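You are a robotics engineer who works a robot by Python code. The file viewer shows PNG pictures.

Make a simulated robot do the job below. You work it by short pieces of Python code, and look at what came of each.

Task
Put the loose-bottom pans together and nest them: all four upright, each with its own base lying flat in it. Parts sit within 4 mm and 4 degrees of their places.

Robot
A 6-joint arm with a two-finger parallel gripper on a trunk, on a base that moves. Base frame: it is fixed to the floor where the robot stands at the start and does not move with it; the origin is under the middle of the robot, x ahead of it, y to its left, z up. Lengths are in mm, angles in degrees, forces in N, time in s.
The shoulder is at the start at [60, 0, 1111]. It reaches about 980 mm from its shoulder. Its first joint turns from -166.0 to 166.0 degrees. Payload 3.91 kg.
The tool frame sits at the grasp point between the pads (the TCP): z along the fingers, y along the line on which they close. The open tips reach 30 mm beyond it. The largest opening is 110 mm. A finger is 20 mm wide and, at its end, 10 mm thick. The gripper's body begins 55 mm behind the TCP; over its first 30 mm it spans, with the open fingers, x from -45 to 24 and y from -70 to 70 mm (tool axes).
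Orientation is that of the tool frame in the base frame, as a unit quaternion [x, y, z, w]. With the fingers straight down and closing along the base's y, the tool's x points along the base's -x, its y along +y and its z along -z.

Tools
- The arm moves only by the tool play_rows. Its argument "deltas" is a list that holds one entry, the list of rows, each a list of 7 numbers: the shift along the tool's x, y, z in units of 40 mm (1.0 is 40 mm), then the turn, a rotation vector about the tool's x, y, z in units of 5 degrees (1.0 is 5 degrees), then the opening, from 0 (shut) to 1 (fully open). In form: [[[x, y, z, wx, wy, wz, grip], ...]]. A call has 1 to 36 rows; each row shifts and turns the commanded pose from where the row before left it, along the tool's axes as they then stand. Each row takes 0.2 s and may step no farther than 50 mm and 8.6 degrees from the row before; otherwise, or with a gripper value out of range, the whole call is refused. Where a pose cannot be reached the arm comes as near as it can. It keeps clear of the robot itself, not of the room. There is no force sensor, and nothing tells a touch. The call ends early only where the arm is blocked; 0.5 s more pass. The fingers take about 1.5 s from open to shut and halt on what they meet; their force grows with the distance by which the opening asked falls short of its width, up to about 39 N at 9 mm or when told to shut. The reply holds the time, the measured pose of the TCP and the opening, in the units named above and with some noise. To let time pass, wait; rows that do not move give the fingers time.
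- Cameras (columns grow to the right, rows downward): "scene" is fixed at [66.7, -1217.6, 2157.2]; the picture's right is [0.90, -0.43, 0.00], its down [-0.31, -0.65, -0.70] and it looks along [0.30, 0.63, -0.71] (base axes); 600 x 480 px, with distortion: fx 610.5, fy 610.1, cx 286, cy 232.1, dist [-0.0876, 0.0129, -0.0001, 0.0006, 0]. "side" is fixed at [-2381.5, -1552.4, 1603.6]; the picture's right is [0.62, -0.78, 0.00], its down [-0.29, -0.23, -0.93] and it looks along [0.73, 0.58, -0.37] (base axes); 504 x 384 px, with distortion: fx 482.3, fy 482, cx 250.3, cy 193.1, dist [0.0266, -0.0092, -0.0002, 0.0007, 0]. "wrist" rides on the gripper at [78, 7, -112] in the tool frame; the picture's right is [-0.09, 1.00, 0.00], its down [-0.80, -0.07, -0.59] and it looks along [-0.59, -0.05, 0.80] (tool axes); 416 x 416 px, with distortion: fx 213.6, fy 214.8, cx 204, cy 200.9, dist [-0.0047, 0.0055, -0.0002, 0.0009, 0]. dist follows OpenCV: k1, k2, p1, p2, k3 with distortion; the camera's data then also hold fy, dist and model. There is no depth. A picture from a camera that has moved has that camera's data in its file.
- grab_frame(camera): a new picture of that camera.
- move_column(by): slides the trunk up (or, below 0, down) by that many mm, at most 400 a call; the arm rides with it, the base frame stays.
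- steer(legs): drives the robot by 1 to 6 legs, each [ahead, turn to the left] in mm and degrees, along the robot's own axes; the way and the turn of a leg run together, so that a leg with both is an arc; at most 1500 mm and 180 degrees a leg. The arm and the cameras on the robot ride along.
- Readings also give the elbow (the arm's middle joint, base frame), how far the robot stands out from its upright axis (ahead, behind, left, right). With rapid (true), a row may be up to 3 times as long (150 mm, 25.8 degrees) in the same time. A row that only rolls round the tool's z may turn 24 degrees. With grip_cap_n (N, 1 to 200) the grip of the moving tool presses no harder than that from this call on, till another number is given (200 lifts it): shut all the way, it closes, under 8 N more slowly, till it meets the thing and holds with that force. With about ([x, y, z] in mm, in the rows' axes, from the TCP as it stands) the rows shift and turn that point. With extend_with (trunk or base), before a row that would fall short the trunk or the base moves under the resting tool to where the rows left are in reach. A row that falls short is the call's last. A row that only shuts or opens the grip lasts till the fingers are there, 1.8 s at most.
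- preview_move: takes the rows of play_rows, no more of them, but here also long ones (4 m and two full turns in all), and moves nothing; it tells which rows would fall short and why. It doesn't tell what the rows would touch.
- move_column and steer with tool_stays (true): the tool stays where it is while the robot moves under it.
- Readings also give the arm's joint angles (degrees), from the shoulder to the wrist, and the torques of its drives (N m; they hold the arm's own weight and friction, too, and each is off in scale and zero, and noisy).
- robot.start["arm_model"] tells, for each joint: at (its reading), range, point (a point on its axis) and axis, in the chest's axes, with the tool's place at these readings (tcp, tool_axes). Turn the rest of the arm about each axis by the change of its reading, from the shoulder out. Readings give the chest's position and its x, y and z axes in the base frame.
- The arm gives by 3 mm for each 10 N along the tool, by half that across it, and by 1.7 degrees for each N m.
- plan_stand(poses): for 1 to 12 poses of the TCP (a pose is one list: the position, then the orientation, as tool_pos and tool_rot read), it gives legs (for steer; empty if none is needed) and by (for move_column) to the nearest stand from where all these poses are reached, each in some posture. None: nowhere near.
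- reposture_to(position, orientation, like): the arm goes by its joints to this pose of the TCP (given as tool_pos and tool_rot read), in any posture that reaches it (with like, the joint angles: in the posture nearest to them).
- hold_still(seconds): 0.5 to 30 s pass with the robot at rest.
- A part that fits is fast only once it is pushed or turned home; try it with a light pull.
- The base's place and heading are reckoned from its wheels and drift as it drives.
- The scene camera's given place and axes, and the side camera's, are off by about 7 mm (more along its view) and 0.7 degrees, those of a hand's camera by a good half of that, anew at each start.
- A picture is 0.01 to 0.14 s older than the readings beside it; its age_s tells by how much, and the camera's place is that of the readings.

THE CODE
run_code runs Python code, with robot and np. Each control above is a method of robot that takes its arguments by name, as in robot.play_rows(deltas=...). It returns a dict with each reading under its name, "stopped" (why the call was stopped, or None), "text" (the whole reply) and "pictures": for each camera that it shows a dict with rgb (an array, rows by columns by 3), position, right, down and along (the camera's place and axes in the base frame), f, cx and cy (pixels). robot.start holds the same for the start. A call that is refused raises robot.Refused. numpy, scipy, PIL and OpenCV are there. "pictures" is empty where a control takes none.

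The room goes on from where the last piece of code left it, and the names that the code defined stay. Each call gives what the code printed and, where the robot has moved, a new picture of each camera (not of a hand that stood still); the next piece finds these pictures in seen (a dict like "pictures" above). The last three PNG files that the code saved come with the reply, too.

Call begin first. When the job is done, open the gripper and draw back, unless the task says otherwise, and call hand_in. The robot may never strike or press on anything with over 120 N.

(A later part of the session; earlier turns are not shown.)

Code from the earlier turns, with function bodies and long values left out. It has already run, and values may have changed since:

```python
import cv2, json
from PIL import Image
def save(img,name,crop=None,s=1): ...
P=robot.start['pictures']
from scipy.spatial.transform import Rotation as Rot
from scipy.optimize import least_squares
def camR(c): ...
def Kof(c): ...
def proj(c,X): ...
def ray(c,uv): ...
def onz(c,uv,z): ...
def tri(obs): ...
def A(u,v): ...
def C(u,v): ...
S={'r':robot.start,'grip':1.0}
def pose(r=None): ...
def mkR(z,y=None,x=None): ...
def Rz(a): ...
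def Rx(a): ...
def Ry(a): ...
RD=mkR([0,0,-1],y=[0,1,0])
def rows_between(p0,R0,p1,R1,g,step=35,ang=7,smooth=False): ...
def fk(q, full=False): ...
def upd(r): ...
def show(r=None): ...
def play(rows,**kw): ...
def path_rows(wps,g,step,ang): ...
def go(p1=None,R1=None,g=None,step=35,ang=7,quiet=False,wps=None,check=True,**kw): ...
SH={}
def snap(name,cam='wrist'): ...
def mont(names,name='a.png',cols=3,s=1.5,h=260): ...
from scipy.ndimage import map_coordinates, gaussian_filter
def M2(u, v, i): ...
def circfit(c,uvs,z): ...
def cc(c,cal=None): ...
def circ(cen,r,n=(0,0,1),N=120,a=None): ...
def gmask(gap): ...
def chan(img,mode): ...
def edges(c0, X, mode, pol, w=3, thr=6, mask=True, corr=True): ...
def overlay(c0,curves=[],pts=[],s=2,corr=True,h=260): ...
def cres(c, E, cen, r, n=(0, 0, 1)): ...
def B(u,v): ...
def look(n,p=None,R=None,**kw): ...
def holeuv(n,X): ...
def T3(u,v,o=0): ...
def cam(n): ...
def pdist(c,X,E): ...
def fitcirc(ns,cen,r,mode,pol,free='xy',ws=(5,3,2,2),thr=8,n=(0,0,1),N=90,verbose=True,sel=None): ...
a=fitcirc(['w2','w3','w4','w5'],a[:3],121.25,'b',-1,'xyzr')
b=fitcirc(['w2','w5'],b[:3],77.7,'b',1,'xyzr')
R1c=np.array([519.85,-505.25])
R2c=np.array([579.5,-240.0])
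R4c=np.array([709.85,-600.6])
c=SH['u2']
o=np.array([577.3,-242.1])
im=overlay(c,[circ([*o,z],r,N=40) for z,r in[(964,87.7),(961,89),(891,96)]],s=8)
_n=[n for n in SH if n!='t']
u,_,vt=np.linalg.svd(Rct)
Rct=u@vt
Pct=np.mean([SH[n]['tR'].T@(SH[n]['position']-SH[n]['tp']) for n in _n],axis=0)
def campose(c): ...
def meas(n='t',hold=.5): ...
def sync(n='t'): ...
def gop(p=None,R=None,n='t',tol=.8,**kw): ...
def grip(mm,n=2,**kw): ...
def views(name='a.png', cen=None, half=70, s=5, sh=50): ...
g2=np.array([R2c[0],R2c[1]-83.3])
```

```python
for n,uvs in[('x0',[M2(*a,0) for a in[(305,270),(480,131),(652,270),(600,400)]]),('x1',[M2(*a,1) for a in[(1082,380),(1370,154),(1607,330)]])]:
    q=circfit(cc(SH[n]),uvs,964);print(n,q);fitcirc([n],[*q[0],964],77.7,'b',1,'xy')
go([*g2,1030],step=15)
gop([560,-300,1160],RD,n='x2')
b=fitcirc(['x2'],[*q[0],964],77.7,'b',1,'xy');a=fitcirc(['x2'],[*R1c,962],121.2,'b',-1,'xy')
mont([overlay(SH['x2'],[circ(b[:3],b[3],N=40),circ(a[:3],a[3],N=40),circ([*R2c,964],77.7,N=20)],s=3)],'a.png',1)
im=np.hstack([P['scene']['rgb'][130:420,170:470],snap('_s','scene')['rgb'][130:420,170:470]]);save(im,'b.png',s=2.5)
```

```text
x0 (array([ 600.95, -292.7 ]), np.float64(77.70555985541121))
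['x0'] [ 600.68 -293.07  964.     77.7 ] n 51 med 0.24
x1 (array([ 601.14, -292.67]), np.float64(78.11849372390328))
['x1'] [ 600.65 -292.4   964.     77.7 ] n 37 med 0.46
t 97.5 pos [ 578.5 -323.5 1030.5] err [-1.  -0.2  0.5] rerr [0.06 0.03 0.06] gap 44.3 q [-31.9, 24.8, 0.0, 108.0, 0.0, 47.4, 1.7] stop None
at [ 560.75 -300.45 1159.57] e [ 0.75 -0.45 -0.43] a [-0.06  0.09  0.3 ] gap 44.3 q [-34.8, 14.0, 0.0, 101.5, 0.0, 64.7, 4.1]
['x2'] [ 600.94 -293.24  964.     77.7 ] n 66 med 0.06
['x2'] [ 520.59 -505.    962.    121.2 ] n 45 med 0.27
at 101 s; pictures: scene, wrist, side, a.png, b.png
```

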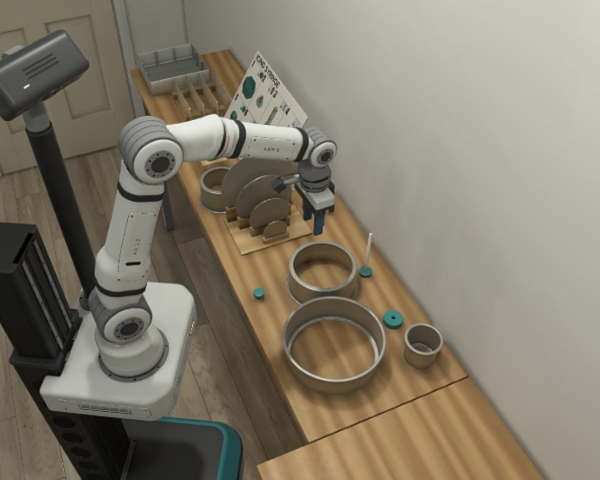

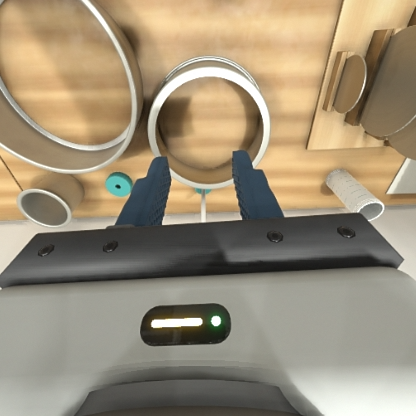

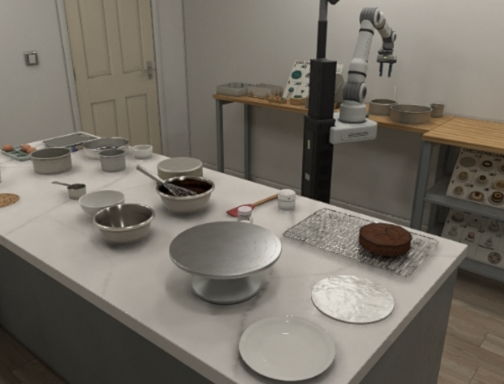

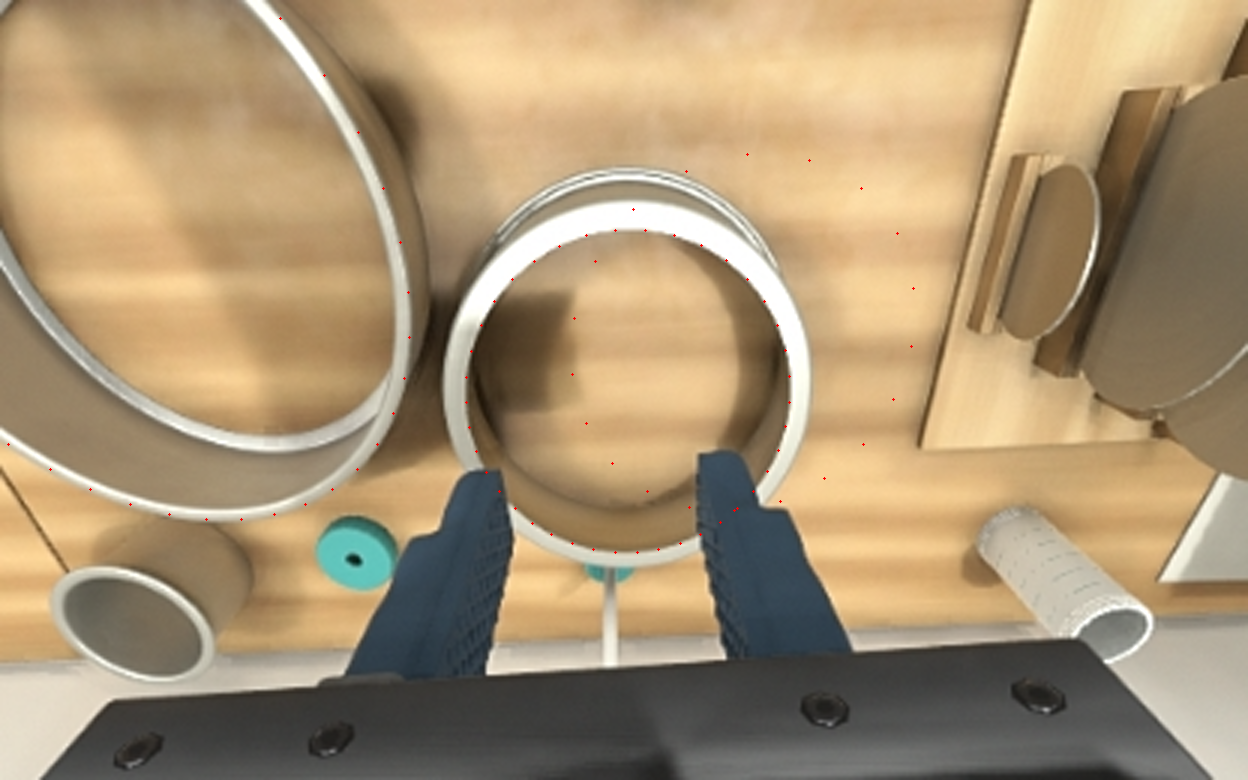

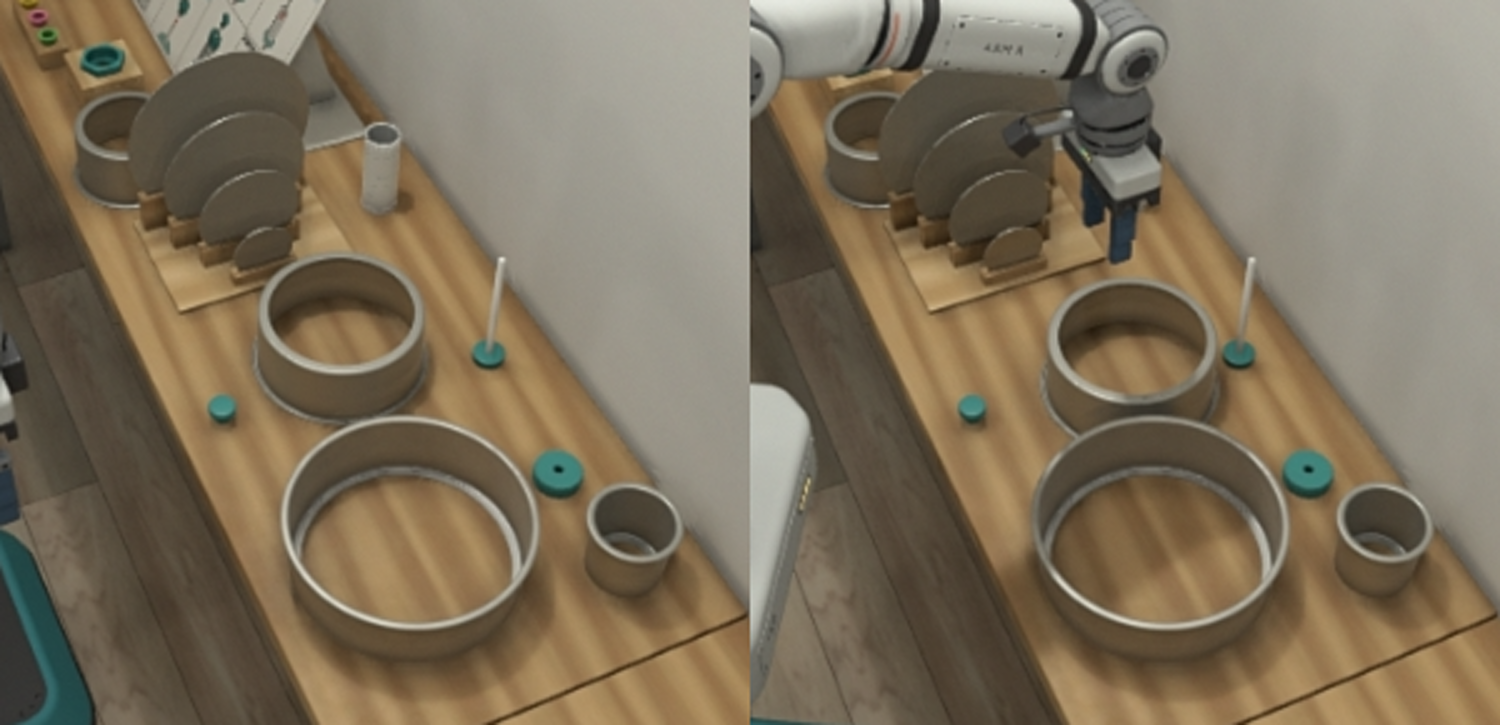

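```python
def check(n,cen,r,mode,pol,minn=20,tol=4):
    x=fitcirc([n],cen,r,mode,pol,'xy',verbose=False)
    E=edges(SH[n],circ(x[:3],x[3],N=90),mode,pol,w=2,thr=8);e=cres(cc(SH[n]),E,x[:3],x[3]) if len(E) else np.array([9.])
    good=(abs(e)<.8).sum();print('check',x,'good',good,'of',len(E))
    if good<minn or np.linalg.norm(x[:2]-np.array(cen[:2]))>tol:
        mont([overlay(SH[n],[circ(cen,r,N=40)],s=3)],'a.png',1);raise RuntimeError('not where expected')
    return x[:2]
R2c=np.array([600.8,-293.])
gop([R2c[0],R2c[1]+83.3,1020],RD,n='x0')
R2c=check('x0',[*R2c,964],77.7,'b',1)
gop([R2c[0],R2c[1]+83.3,959],RD,n='x1',step=15)
R2c=check('x1',[*R2c,964],77.7,'b',1,minn=12)
grip(0);sync('x2')
go(S['cp']+[0,2,12],step=5)
sync('x3')
mont(['x0','x1','x2','x3'],'b.png',2,2);views()
```

```text
at [ 600.62 -209.03 1019.7 ] e [-0.18  0.67 -0.3 ] a [-0.04  0.2  -0.08] gap 44.3 q [-44.2, 30.0, 0.0, 100.9, 0.0, 49.3, 14.0]
check [ 601.27 -292.38  964.     77.7 ] good 58 of 58
at [ 601.35 -209.47  959.  ] e [ 0.08 -0.39 -0.  ] a [ 0.29 -0.14  0.29] gap 44.3 q [-44.1, 35.4, 0.0, 102.9, 0.4, 41.6, 13.2]
check [ 601.09 -293.02  964.     77.7 ] good 21 of 21
gap 12.3 pos [602.1, -208.7, 960.4] tq [-0.13, -21.5, -0.46, -6.67, -0.09, -0.08, -0.02]
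t 110.0 pos [ 601.6 -207.1  971.2] err [ 0.15  0.61 -0.29] rerr [-0.37  0.34 -0.03] gap 12.3 q [-44.3, 34.4, 0.0, 102.2, 0.6, 43.6, 13.3] stop None
at 110 s; pictures: scene, wrist, side, b.png, a.png
```

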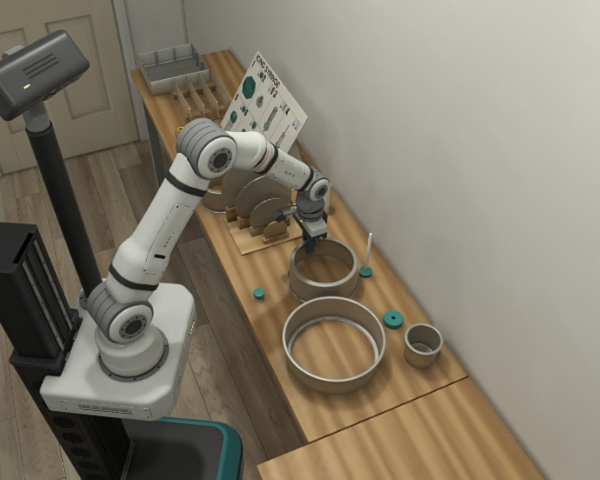

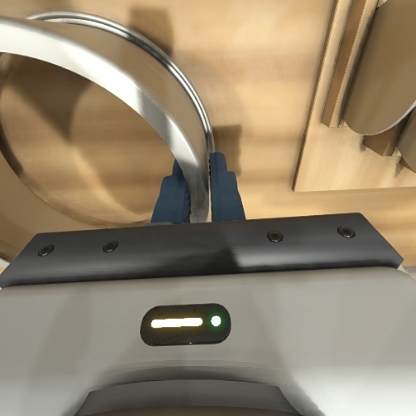

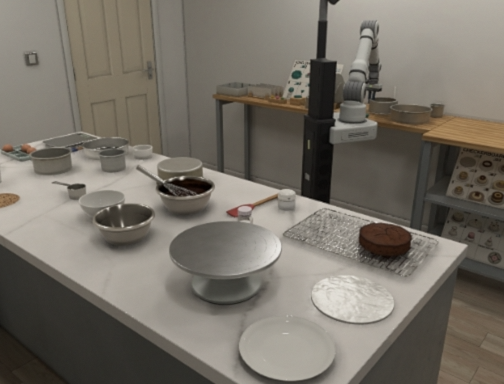

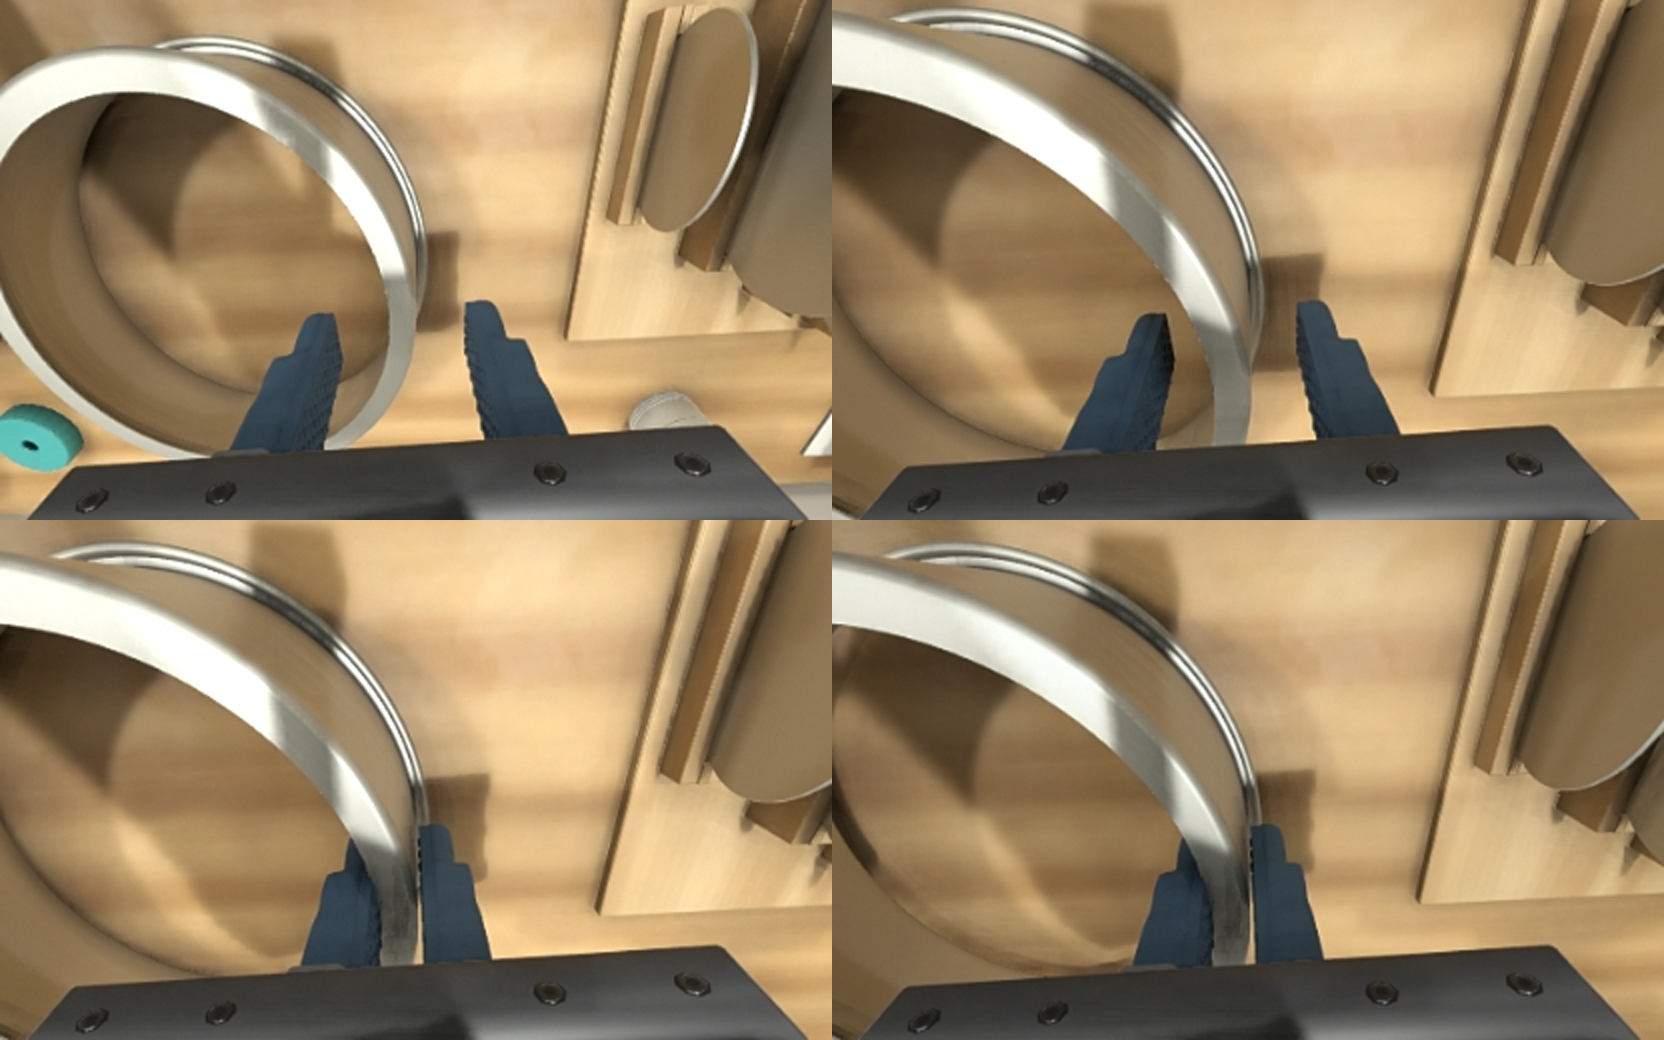

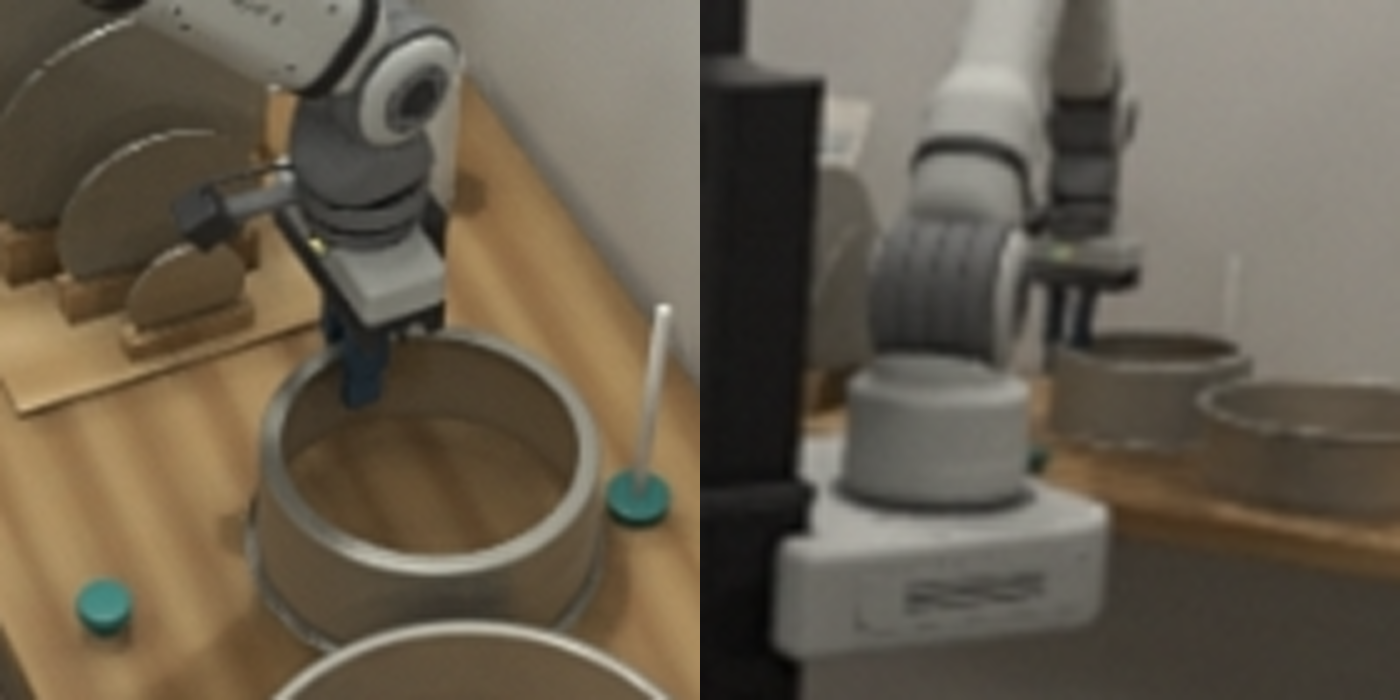

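```python
go(S['cp']+[-12,14,20],step=10,quiet=True)
go([560,-190,1100],step=20)
CH=np.array(S['r']['chest position']);CHR=np.array(S['r']['chest axes']).T
def fkb(q,full=False):
    p,R,pts=fk(q,True);return (CH+CHR@p,CHR@R,CH+pts@CHR.T) if full else (CH+CHR@p,CHR@R)
print(fkb(S['r']['joint angles'])[0])
def ik(p,R,q0):
    idx=[0,1,3,4,5,6]
    def f(v):
        q=np.zeros(7);q[idx]=v;a,b=fkb(q);return np.r_[a-p,Rot.from_matrix(b@R.T).as_rotvec()*300]
    s=least_squares(f,np.array(q0,float)[idx],method='lm');q=np.zeros(7);q[idx]=s.x;return q,np.linalg.norm(s.fun)
def simpath(wps,q0=None,p0=None,R0=None,verbose=True):
    q=np.array(q0 if q0 is not None else S['r']['joint angles'],float);p,R=fkb(q)
    for p1,R1 in wps:
        p1=np.array(p1,float);rv=Rot.from_matrix(R.T@R1).as_rotvec();n=max(2,int(max(np.linalg.norm(p1-p)/60,np.degrees(np.linalg.norm(rv))/12)));Q=[]
        for i in range(1,n+1):
            q,e=ik(p+(p1-p)*i/n,R@Rot.from_rotvec(rv*i/n).as_matrix(),q);Q.append(q)
        Q=np.array(Q);pts=fkb(q,True)[2]
        if verbose:print(np.round(p1),'q',np.round(q[[0,1,3,4,5,6]]),'e',round(e,1),'min',np.round(Q.min(0)[[0,1,3,4,5,6]]),'max',np.round(Q.max(0)[[0,1,3,4,5,6]]),'wrist',np.round(pts[5]))
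        p,R=p1,R1
    return q
def Rside(yaw,pitch,up=1):
    z=Rz(yaw)@np.array([np.cos(np.radians(pitch)),0,-np.sin(np.radians(pitch))]);return mkR(z,x=Rz(yaw)@np.array([0,up,0.]))
for yaw in(-2,-20):
  print(yaw)
  simpath([([304,-767,1100],RD),([200,-850,1150],Rside(yaw,90,1)),([150,-850,1050],Rside(yaw,0,1)),([198,-850,926],Rside(yaw,0,1)),([198,-850,1100],Rside(yaw,0,1)),([260,-850,1200],Rside(yaw,90,1)),([260,-850,1200],Rside(yaw+90,90,1)),([260,-850,1200],Rside(yaw,90,-1)),([198,-850,1100],Rside(yaw,0,-1)),([198,-850,926],Rside(yaw,0,-1))])
```

```text
t 113.0 pos [ 562.  -191.  1098.8] err [ 2.  -1.  -1.2] rerr [-0.35 -0.2  -0.06] gap 12.3 q [-47.3, 20.2, 0.0, 102.8, 0.0, 57.1, 16.7] stop None
[ 562.   -191.15 1098.32]
-2
[ 304. -767. 1100.] q [ 32.  18. 107.   0.  56. -62.] e 0.0 min [-41.   4. 107.  -0.  51. -62.] max [ 32.  18. 124.   0.  56.  11.] wrist [ 304. -767. 1305.]
[ 200. -850. 1150.] q [46. 20. 94.  0. 66. 15.] e 0.0 min [ 34.  18.  94.   0.  57. -51.] max [ 46.  20. 105.   0.  66.  15.] wrist [ 200. -850. 1355.]
[ 150. -850. 1050.] q [ 75.  46. 106.  79.  96. -63.] e 0.0 min [ 52.  20.  98.  15.  60. -63.] max [ 75.  46. 107.  79.  96.   3.] wrist [ -55. -843. 1050.]
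[ 198. -850.  926.] q [ 69.  61. 102.  83.  92. -73.] e 0.0 min [ 69.  54. 102.  80.  92. -73.] max [ 72.  61. 105.  83.  94. -69.] wrist [  -7. -843.  926.]
[ 198. -850. 1100.] q [ 69.  40. 108.  83.  94. -58.] e 0.0 min [ 69.  40. 107.  83.  93. -67.] max [ 69.  50. 108.  83.  94. -58.] wrist [  -7. -843. 1100.]
[ 260. -850. 1200.] q [40. 21. 85.  0. 74. 21.] e 0.0 min [ 40.  19.  85.   0.  63. -51.] max [ 68.  33. 108.  77.  84.  21.] wrist [ 260. -850. 1405.]
[ 260. -850. 1200.] q [ 40.  21.  85.   0.  74. -69.] e 0.0 min [ 40.  21.  85.   0.  74. -69.] max [40. 21. 85.  0. 74.  9.] wrist [ 260. -850. 1405.]
[ 260. -850. 1200.] q [  40.   21.   85.    0.   74. -159.] e 0.0 min [  40.   21.   85.    0.   74. -159.] max [ 40.  21.  85.   0.  74. -81.] wrist [ 260. -850. 1405.]
[ 198. -850. 1100.] q [  69.   40.  108.   83.   94. -238.] e 0.0 min [  46.   19.   91.   13.   63. -238.] max [  69.   40.  108.   83.   94. -169.] wrist [  -7. -843. 1100.]
[ 198. -850.  926.] q [  69.   61.  102.   83.   92. -253.] e 0.0 min [  69.   50.  102.   83.   92. -253.] max [  69.   61.  107.   83.   93. -247.] wrist [  -7. -843.  926.]
-20
[ 304. -767. 1100.] q [ 32.  18. 107.   0.  56. -62.] e 0.0 min [-41.   4. 107.  -0.  51. -62.] max [ 32.  18. 124.   0.  56.  11.] wrist [ 304. -767. 1305.]
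[ 200. -850. 1150.] q [46. 20. 94.  0. 66. 33.] e 0.0 min [ 34.  18.  94.   0.  57. -52.] max [ 46.  20. 106.   0.  66.  33.] wrist [ 200. -850. 1355.]
[ 150. -850. 1050.] q [ 75.  42. 118.  94.  88. -70.] e 0.0 min [ 52.  17. 101.  14.  50. -70.] max [ 75.  42. 119.  94.  88.  21.] wrist [ -43. -780. 1050.]
[ 198. -850.  926.] q [ 69.  59. 114. 100.  89. -82.] e 0.0 min [ 69.  50. 114.  97.  88. -82.] max [ 72.  59. 117. 100.  89. -77.] wrist [   5. -780.  926.]
[ 198. -850. 1100.] q [ 69.  34. 121.  99.  86. -65.] e 0.0 min [ 69.  34. 119.  99.  86. -75.] max [ 69.  46. 121. 100.  87. -65.] wrist [   5. -780. 1100.]
[ 260. -850. 1200.] q [40. 21. 85.  0. 74. 39.] e 0.0 min [ 40.  15.  85.   0.  50. -56.] max [ 67.  27. 120.  93.  74.  39.] wrist [ 260. -850. 1405.]
[ 260. -850. 1200.] q [ 40.  21.  85.   0.  74. -51.] e 0.0 min [ 40.  21.  85.   0.  74. -51.] max [40. 21. 85.  0. 74. 27.] wrist [ 260. -850. 1405.]
[ 260. -850. 1200.] q [  40.   21.   85.    0.   74. -141.] e 0.0 min [  40.   21.   85.    0.   74. -141.] max [ 40.  21.  85.   0.  74. -63.] wrist [ 260. -850. 1405.]
[ 198. -850. 1100.] q [  69.   34.  121.   99.   86. -245.] e 0.0 min [  45.   15.   94.   12.   50. -245.] max [  69.   34.  121.   99.   86. -150.] wrist [   5. -780. 1100.]
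[ 198. -850.  926.] q [  69.   59.  114.  100.   89. -262.] e 0.0 min [  69.   46.  114.  100.   87. -262.] max [  69.   59.  119.  100.   89. -255.] wrist [   5. -780.  926.]
at 113 s; pictures: scene, wrist, side
```

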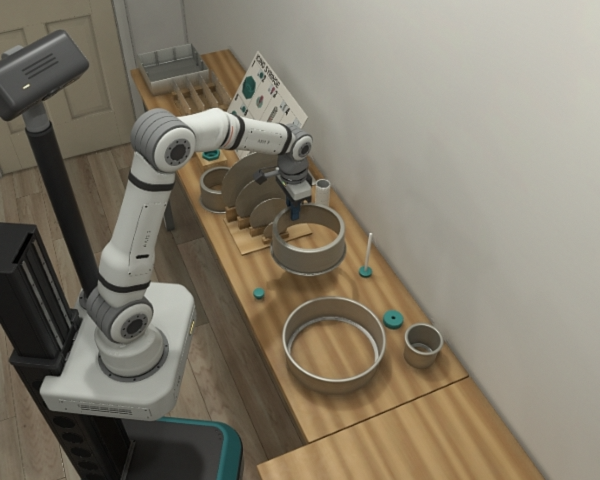

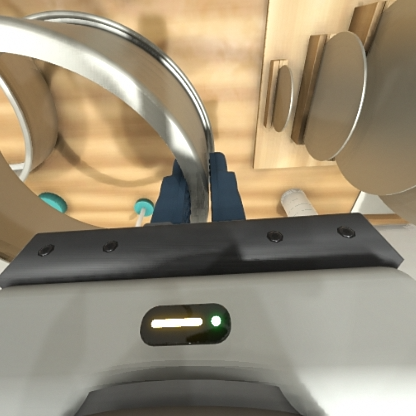

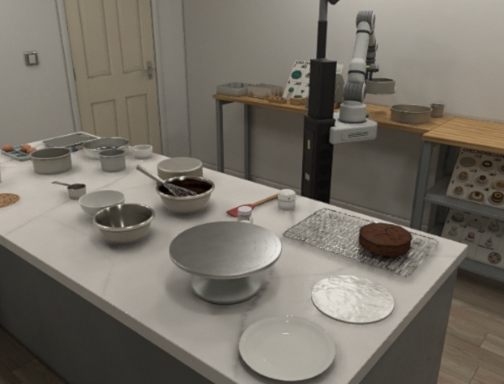

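```python
go([500,-450,1100],RD,step=25,quiet=True)
gop([305,-766.7,1060],RD,step=25)
gop([305,-766.7,972],RD,step=15,n='x0')
mont([overlay(SH['x0'],[np.array([[243.5+.03*(y+688),y,888] for y in range(-1000,-688,10)])],s=3)],'b.png',1);views()
```

```text
at [ 303.56 -765.67 1061.11] e [-1.44  1.03  1.11] a [ 0.11 -0.03 -0.22] gap 12.3 q [32.0, 20.3, 0.0, 109.3, 0.1, 50.4, -62.2]
at [ 305.61 -767.2   972.96] e [ 0.61 -0.5   0.96] a [ 0.07  0.46 -0.18] gap 12.3 q [31.6, 28.7, 0.0, 112.8, -0.6, 38.8, -61.3]
at 126 s; pictures: scene, wrist, side, b.png, a.png
```

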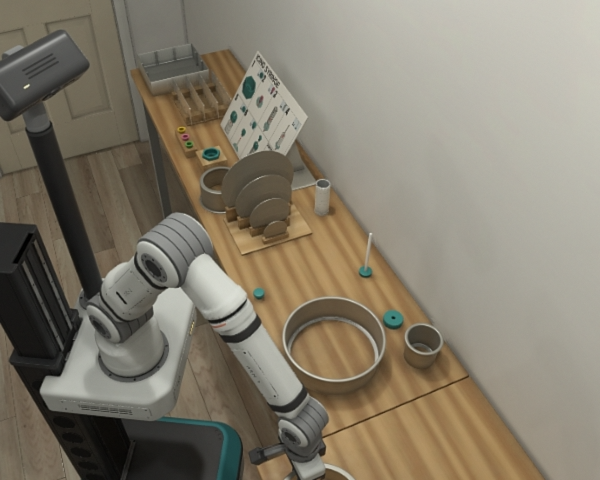

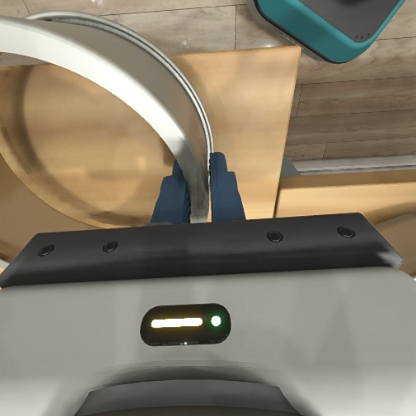

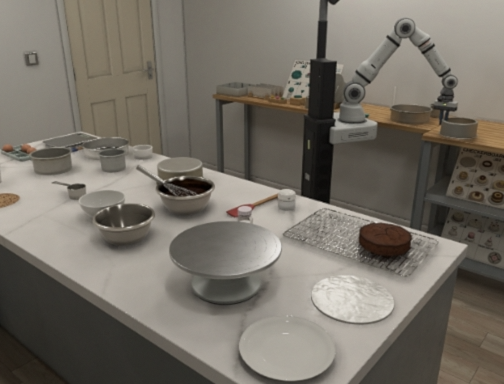

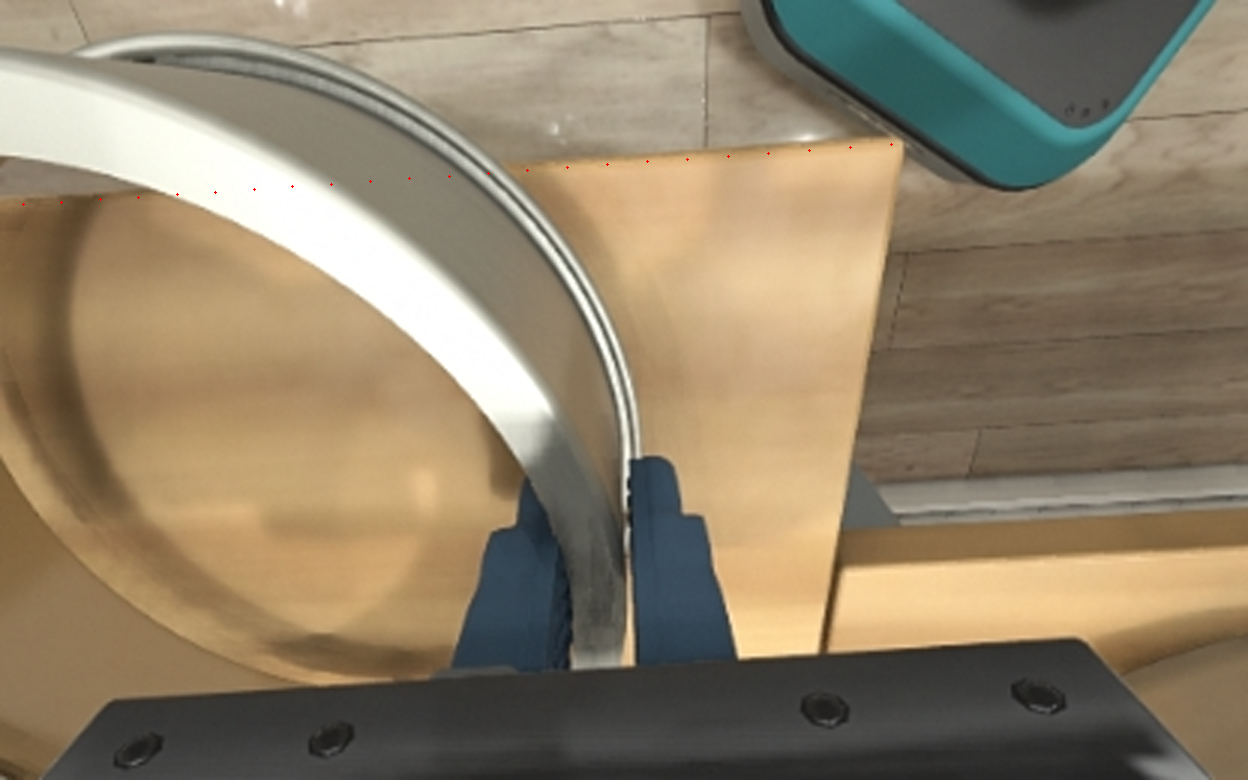

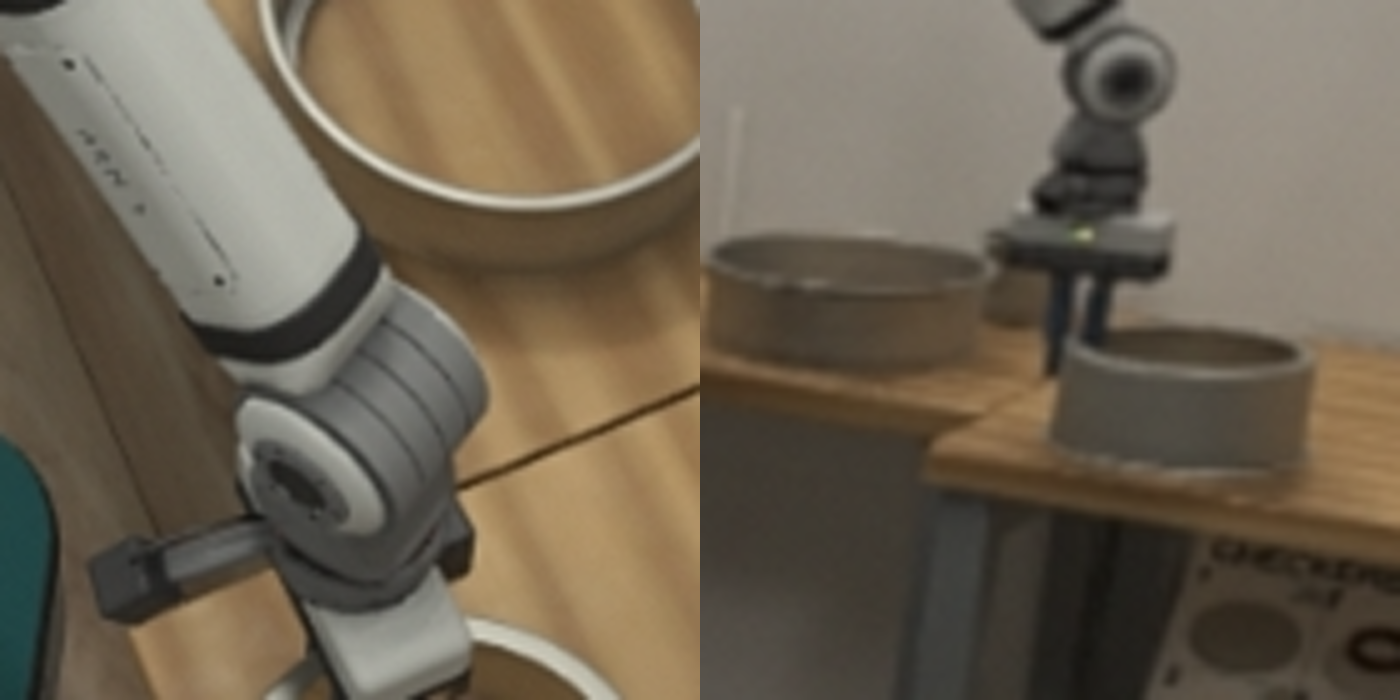

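```python
def lower(z,stepz=2,n='t'):
    while S['cp'][2]>z+.05:
        go(S['cp']-[0,0,min(stepz,S['cp'][2]-z)],quiet=True);p,R=meas(n)
        print(round(S['cp'][2],1),p,S['r']['joint torques'])
go([305,-766.7,963],step=5,quiet=True)
lower(959)
grip(44)
go(S['cp']+[0,0,60],step=15,quiet=True)
gop([310,-850,1110],RD,n='x0')
F=check('x0',[305,-850,964],77.7,'b',1)
fitcirc(['x0'],[*F,964],77.7,'b',1,'xyz')
mont([overlay(SH['x0'],[circ([*F,964],77.7,N=30),np.array([[243.5+.03*(y+688),y,888] for y in range(-1000,-688,10)])],s=3)],'b.png',1)
q=simpath([([200,-850,1150],Rside(-2,90,1)),([130,-850,1050],Rside(-2,0,1)),([198,-850,926],Rside(-2,0,1)),([198,-850,1100],Rside(-2,0,1)),([260,-830,1200],Rside(45,90,1)),([260,-830,1200],Rside(-45,90,1)),([260,-830,1200],Rside(45,90,-1)),([198,-850,1100],Rside(-2,0,-1)),([198,-850,926],Rside(-2,0,-1))])
```

```text
961.0 [ 302.72 -764.49  959.81] [-0.49, -19.9, -0.34, -6.33, -0.12, -0.05, 0.0]
959.0 [ 302.96 -765.42  960.34] [0.11, -17.33, -0.31, -5.03, -0.28, 0.17, -0.01]
gap 44.4 pos [302.8, -764.7, 956.2] tq [-0.19, -20.27, -0.31, -6.41, -0.12, -0.03, 0.03]
at [ 310.17 -850.16 1111.09] e [ 0.17 -0.16  1.09] a [ 0.29 -0.04  0.05] gap 44.4 q [35.4, 27.1, 0.0, 89.9, 0.1, 63.3, -66.0]
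check [ 306.25 -850.52  964.     77.7 ] good 71 of 71
['x0'] [ 306.34 -850.54  965.78   77.7 ] n 71 med 0.07
[ 200. -850. 1150.] q [46. 20. 94.  0. 66. 15.] e 0.0 min [ 37.  20.  91.   0.  63. -54.] max [46. 26. 94.  0. 66. 15.] wrist [ 200. -850. 1355.]
[ 130. -850. 1050.] q [ 77.  47. 105.  77.  97. -62.] e 0.0 min [ 52.  20.  98.  15.  60. -62.] max [ 77.  47. 107.  77.  97.   2.] wrist [ -75. -843. 1050.]
[ 198. -850.  926.] q [ 69.  61. 102.  83.  92. -73.] e 0.0 min [ 69.  54. 102.  79.  92. -73.] max [ 73.  61. 104.  83.  94. -68.] wrist [  -7. -843.  926.]
[ 198. -850. 1100.] q [ 69.  40. 108.  83.  94. -58.] e 0.0 min [ 69.  40. 107.  83.  93. -67.] max [ 69.  50. 108.  83.  94. -58.] wrist [  -7. -843. 1100.]
[ 260. -830. 1200.] q [ 40.  18.  89.   0.  73. -25.] e 0.0 min [ 40.  18.  89.   0.  72. -56.] max [ 68.  35. 106.  75.  88. -25.] wrist [ 260. -830. 1405.]
[ 260. -830. 1200.] q [40. 18. 89.  0. 73. 65.] e 0.0 min [ 40.  18.  89.   0.  73. -12.] max [40. 18. 89.  0. 73. 65.] wrist [ 260. -830. 1405.]
[ 260. -830. 1200.] q [ 40.  18.  89.   0.  73. 155.] e 0.0 min [40. 18. 89.  0. 73. 78.] max [ 40.  18.  89.   0.  73. 155.] wrist [ 260. -830. 1405.]
[ 198. -850. 1100.] q [ 69.  40. 108.  83.  94. 122.] e 0.0 min [ 45.  19.  91.  12.  72. 122.] max [ 69.  40. 108.  83.  94. 150.] wrist [  -7. -843. 1100.]
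[ 198. -850.  926.] q [ 69.  61. 102.  83.  92. 107.] e 0.0 min [ 69.  50. 102.  83.  92. 107.] max [ 69.  61. 107.  83.  93. 113.] wrist [  -7. -843.  926.]
at 135 s; pictures: scene, wrist, side, b.png
```

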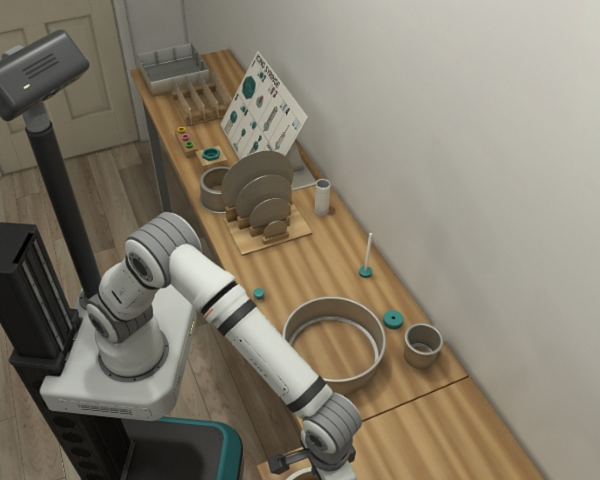

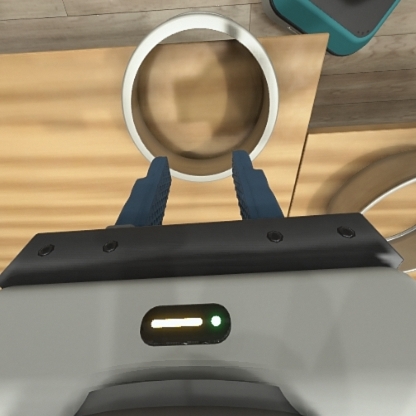

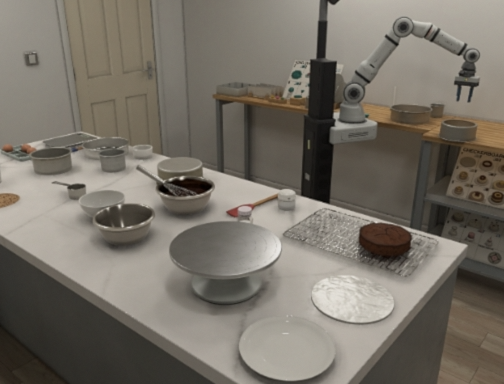

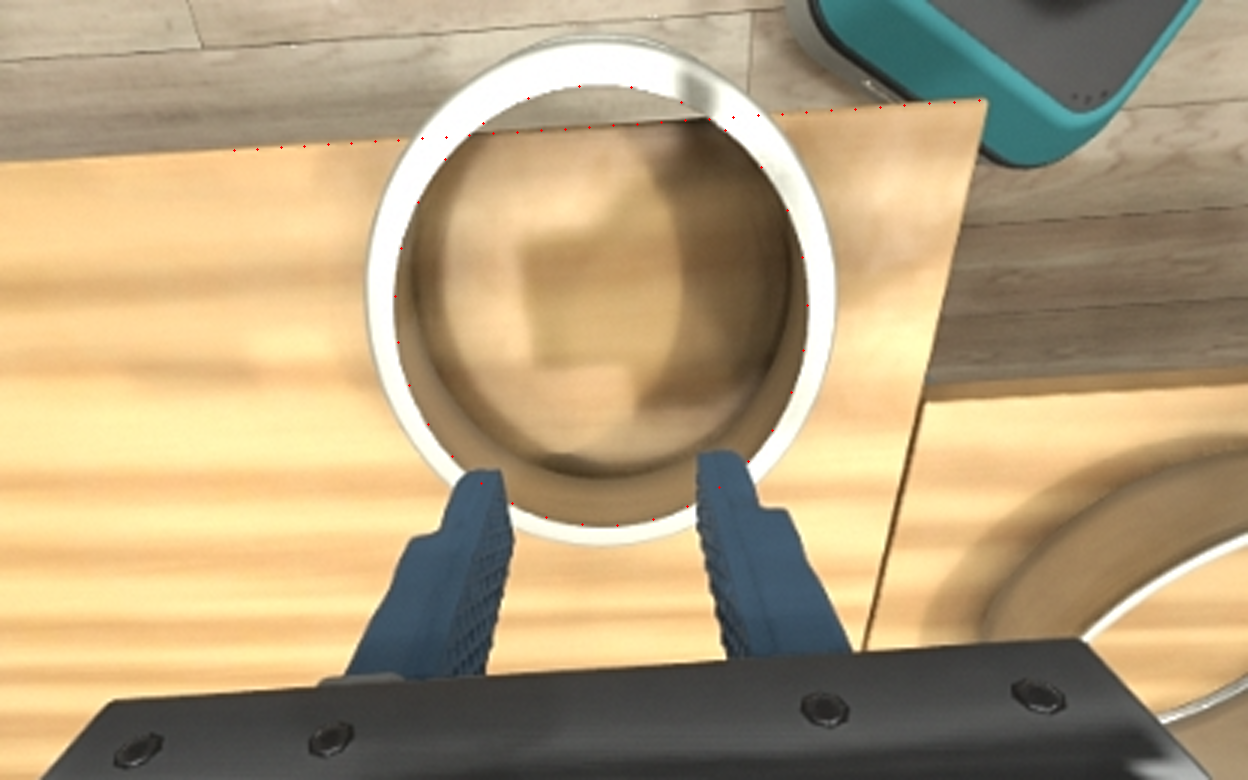

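```python
YF=-1.7;dF=Rz(YF)@np.array([1.,0,0])
go([200,-850,1150],Rside(YF,90,1),g=1,ang=8,quiet=True)
go([120,-845,1050],Rside(YF,0,1),quiet=True)
pS=np.r_[F,927]
gop(pS-dF*175,Rside(YF,0,1),n='y0')
def ringcurves(c,Rn,up,z0=888.5,N=40):
    prof=[(0,Rn-11.2),(1.5,Rn),(73.5,Rn+7),(76.2,Rn+4)]
    return [circ([*c,z0+(h if up else 76.2-h)],r,N=N) for h,r in prof]
mont([overlay(SH['y0'],ringcurves(F,88.9,False),s=4)],'b.png',1);views()
```

```text
at [ 131.85 -843.62  925.86] e [ 0.52  1.71 -1.14] a [-0.07 -0.46 -0.27] gap 110.0 q [76.6, 62.0, 0.0, 99.9, 75.9, 95.0, -72.6]
at 145 s; pictures: scene, wrist, side, b.png, a.png
```

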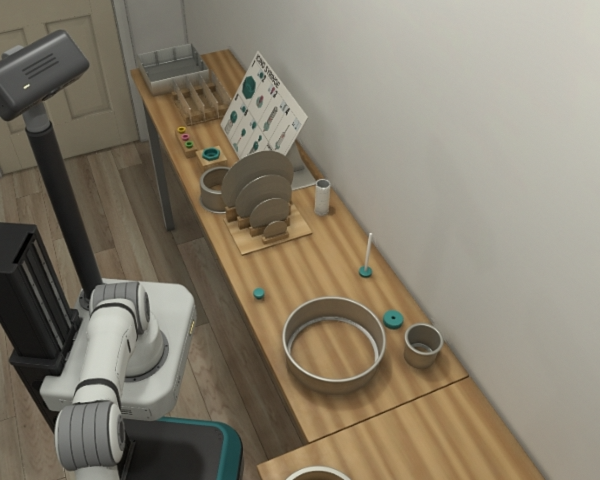

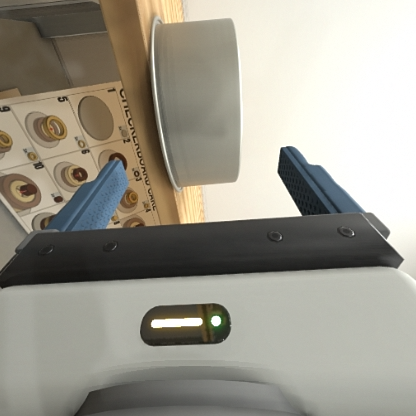

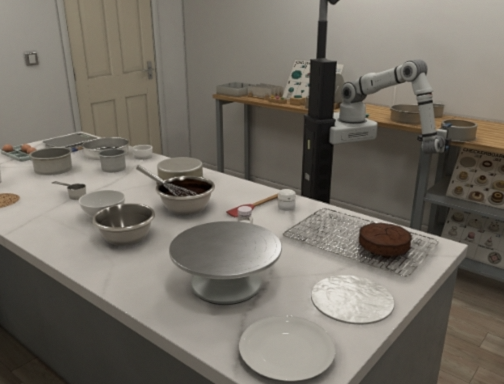

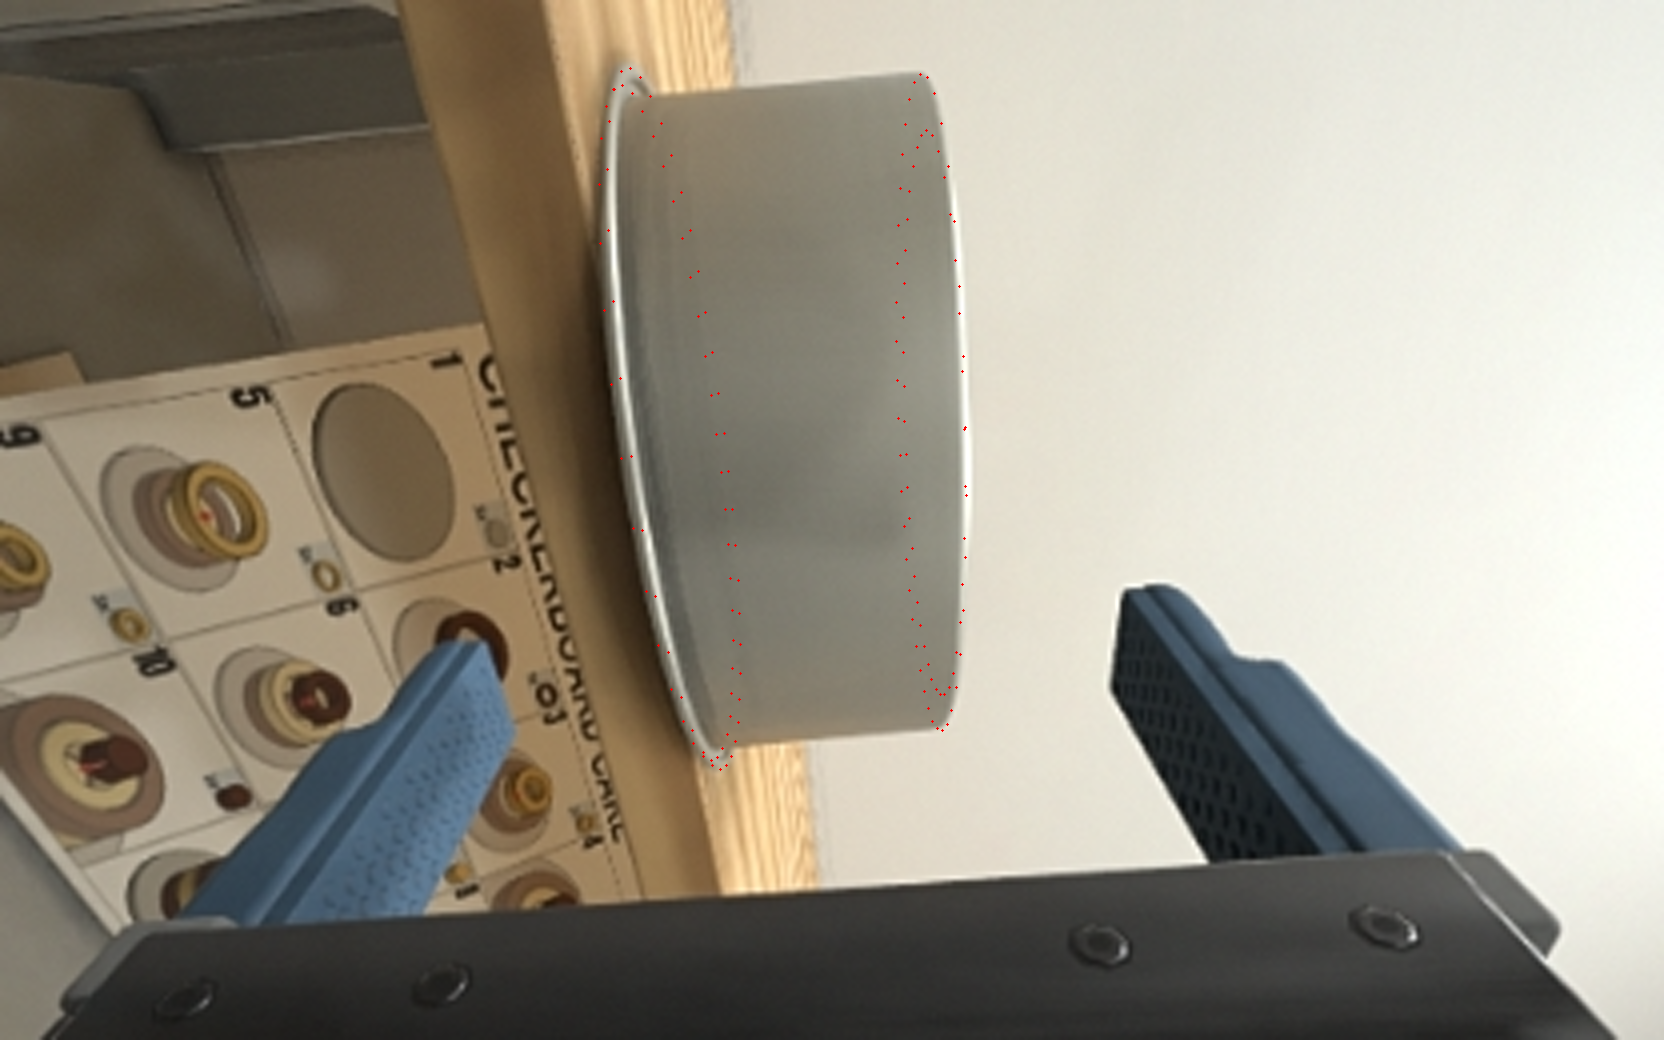

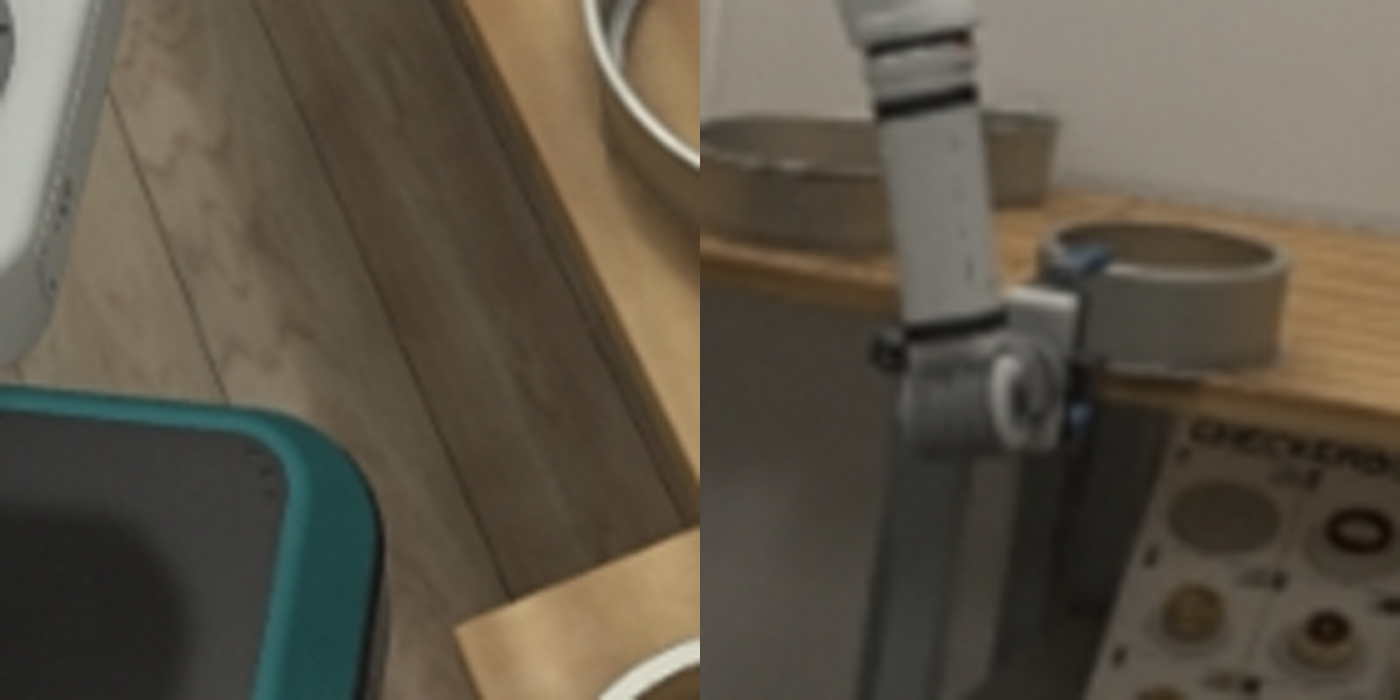

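```python
def axdist(c,uv,cen):
    d=ray(c,uv)[0];o=c['position'];h=d[:2];t=((cen-o[:2])@h)/(h@h);X=o+d*t;return np.linalg.norm(X[:2]-cen),X[2]
c=cc(SH['y0']);g=chan(SH['y0']['rgb'],'rb');g2_=chan(SH['y0']['rgb'],'g')
for v0,us in((21,range(168,230,6)),(184,range(188,234,6))):
    out=[]
    for u in us:
        vs=np.arange(v0-6,v0+6,.1);gg=g if (u<182 and v0<100) or (u<201 and v0>100) else g2_
        pr=map_coordinates(gg,[vs,np.full(len(vs),u)],order=3);v=vs[np.argmax(abs(np.gradient(pr)))]
        out.append(axdist(c,[u,v],F))
    print(np.array(out).T)
go(pS-dF*106+[0,0,0],Rside(YF,0,1),step=12,quiet=True);sync('y1');print(S['cp'],pS-dF*106,S['cR'])
mont([overlay(SH['y1'],ringcurves(F,88.9,False),s=4)],'b.png',1)
```

```text
[[ 90.23  90.26  90.22  89.95  89.91  89.64  89.74  89.47  89.58  89.38  89.34]
 [901.39 907.44 913.47 919.44 925.45 931.42 937.42 943.38 949.34 955.29 961.24]]
[[ 88.85  88.81  88.77  88.86  88.56  88.65  88.49  88.71]
 [902.4  910.25 918.09 925.9  933.72 941.49 949.27 957.  ]]
[ 200.05 -847.77  927.53] [ 200.3  -847.38  927.  ] [[ 0.03  0.    1.  ]
 [ 1.   -0.   -0.03]
 [ 0.    1.   -0.  ]]
at 147 s; pictures: scene, wrist, side, b.png
```

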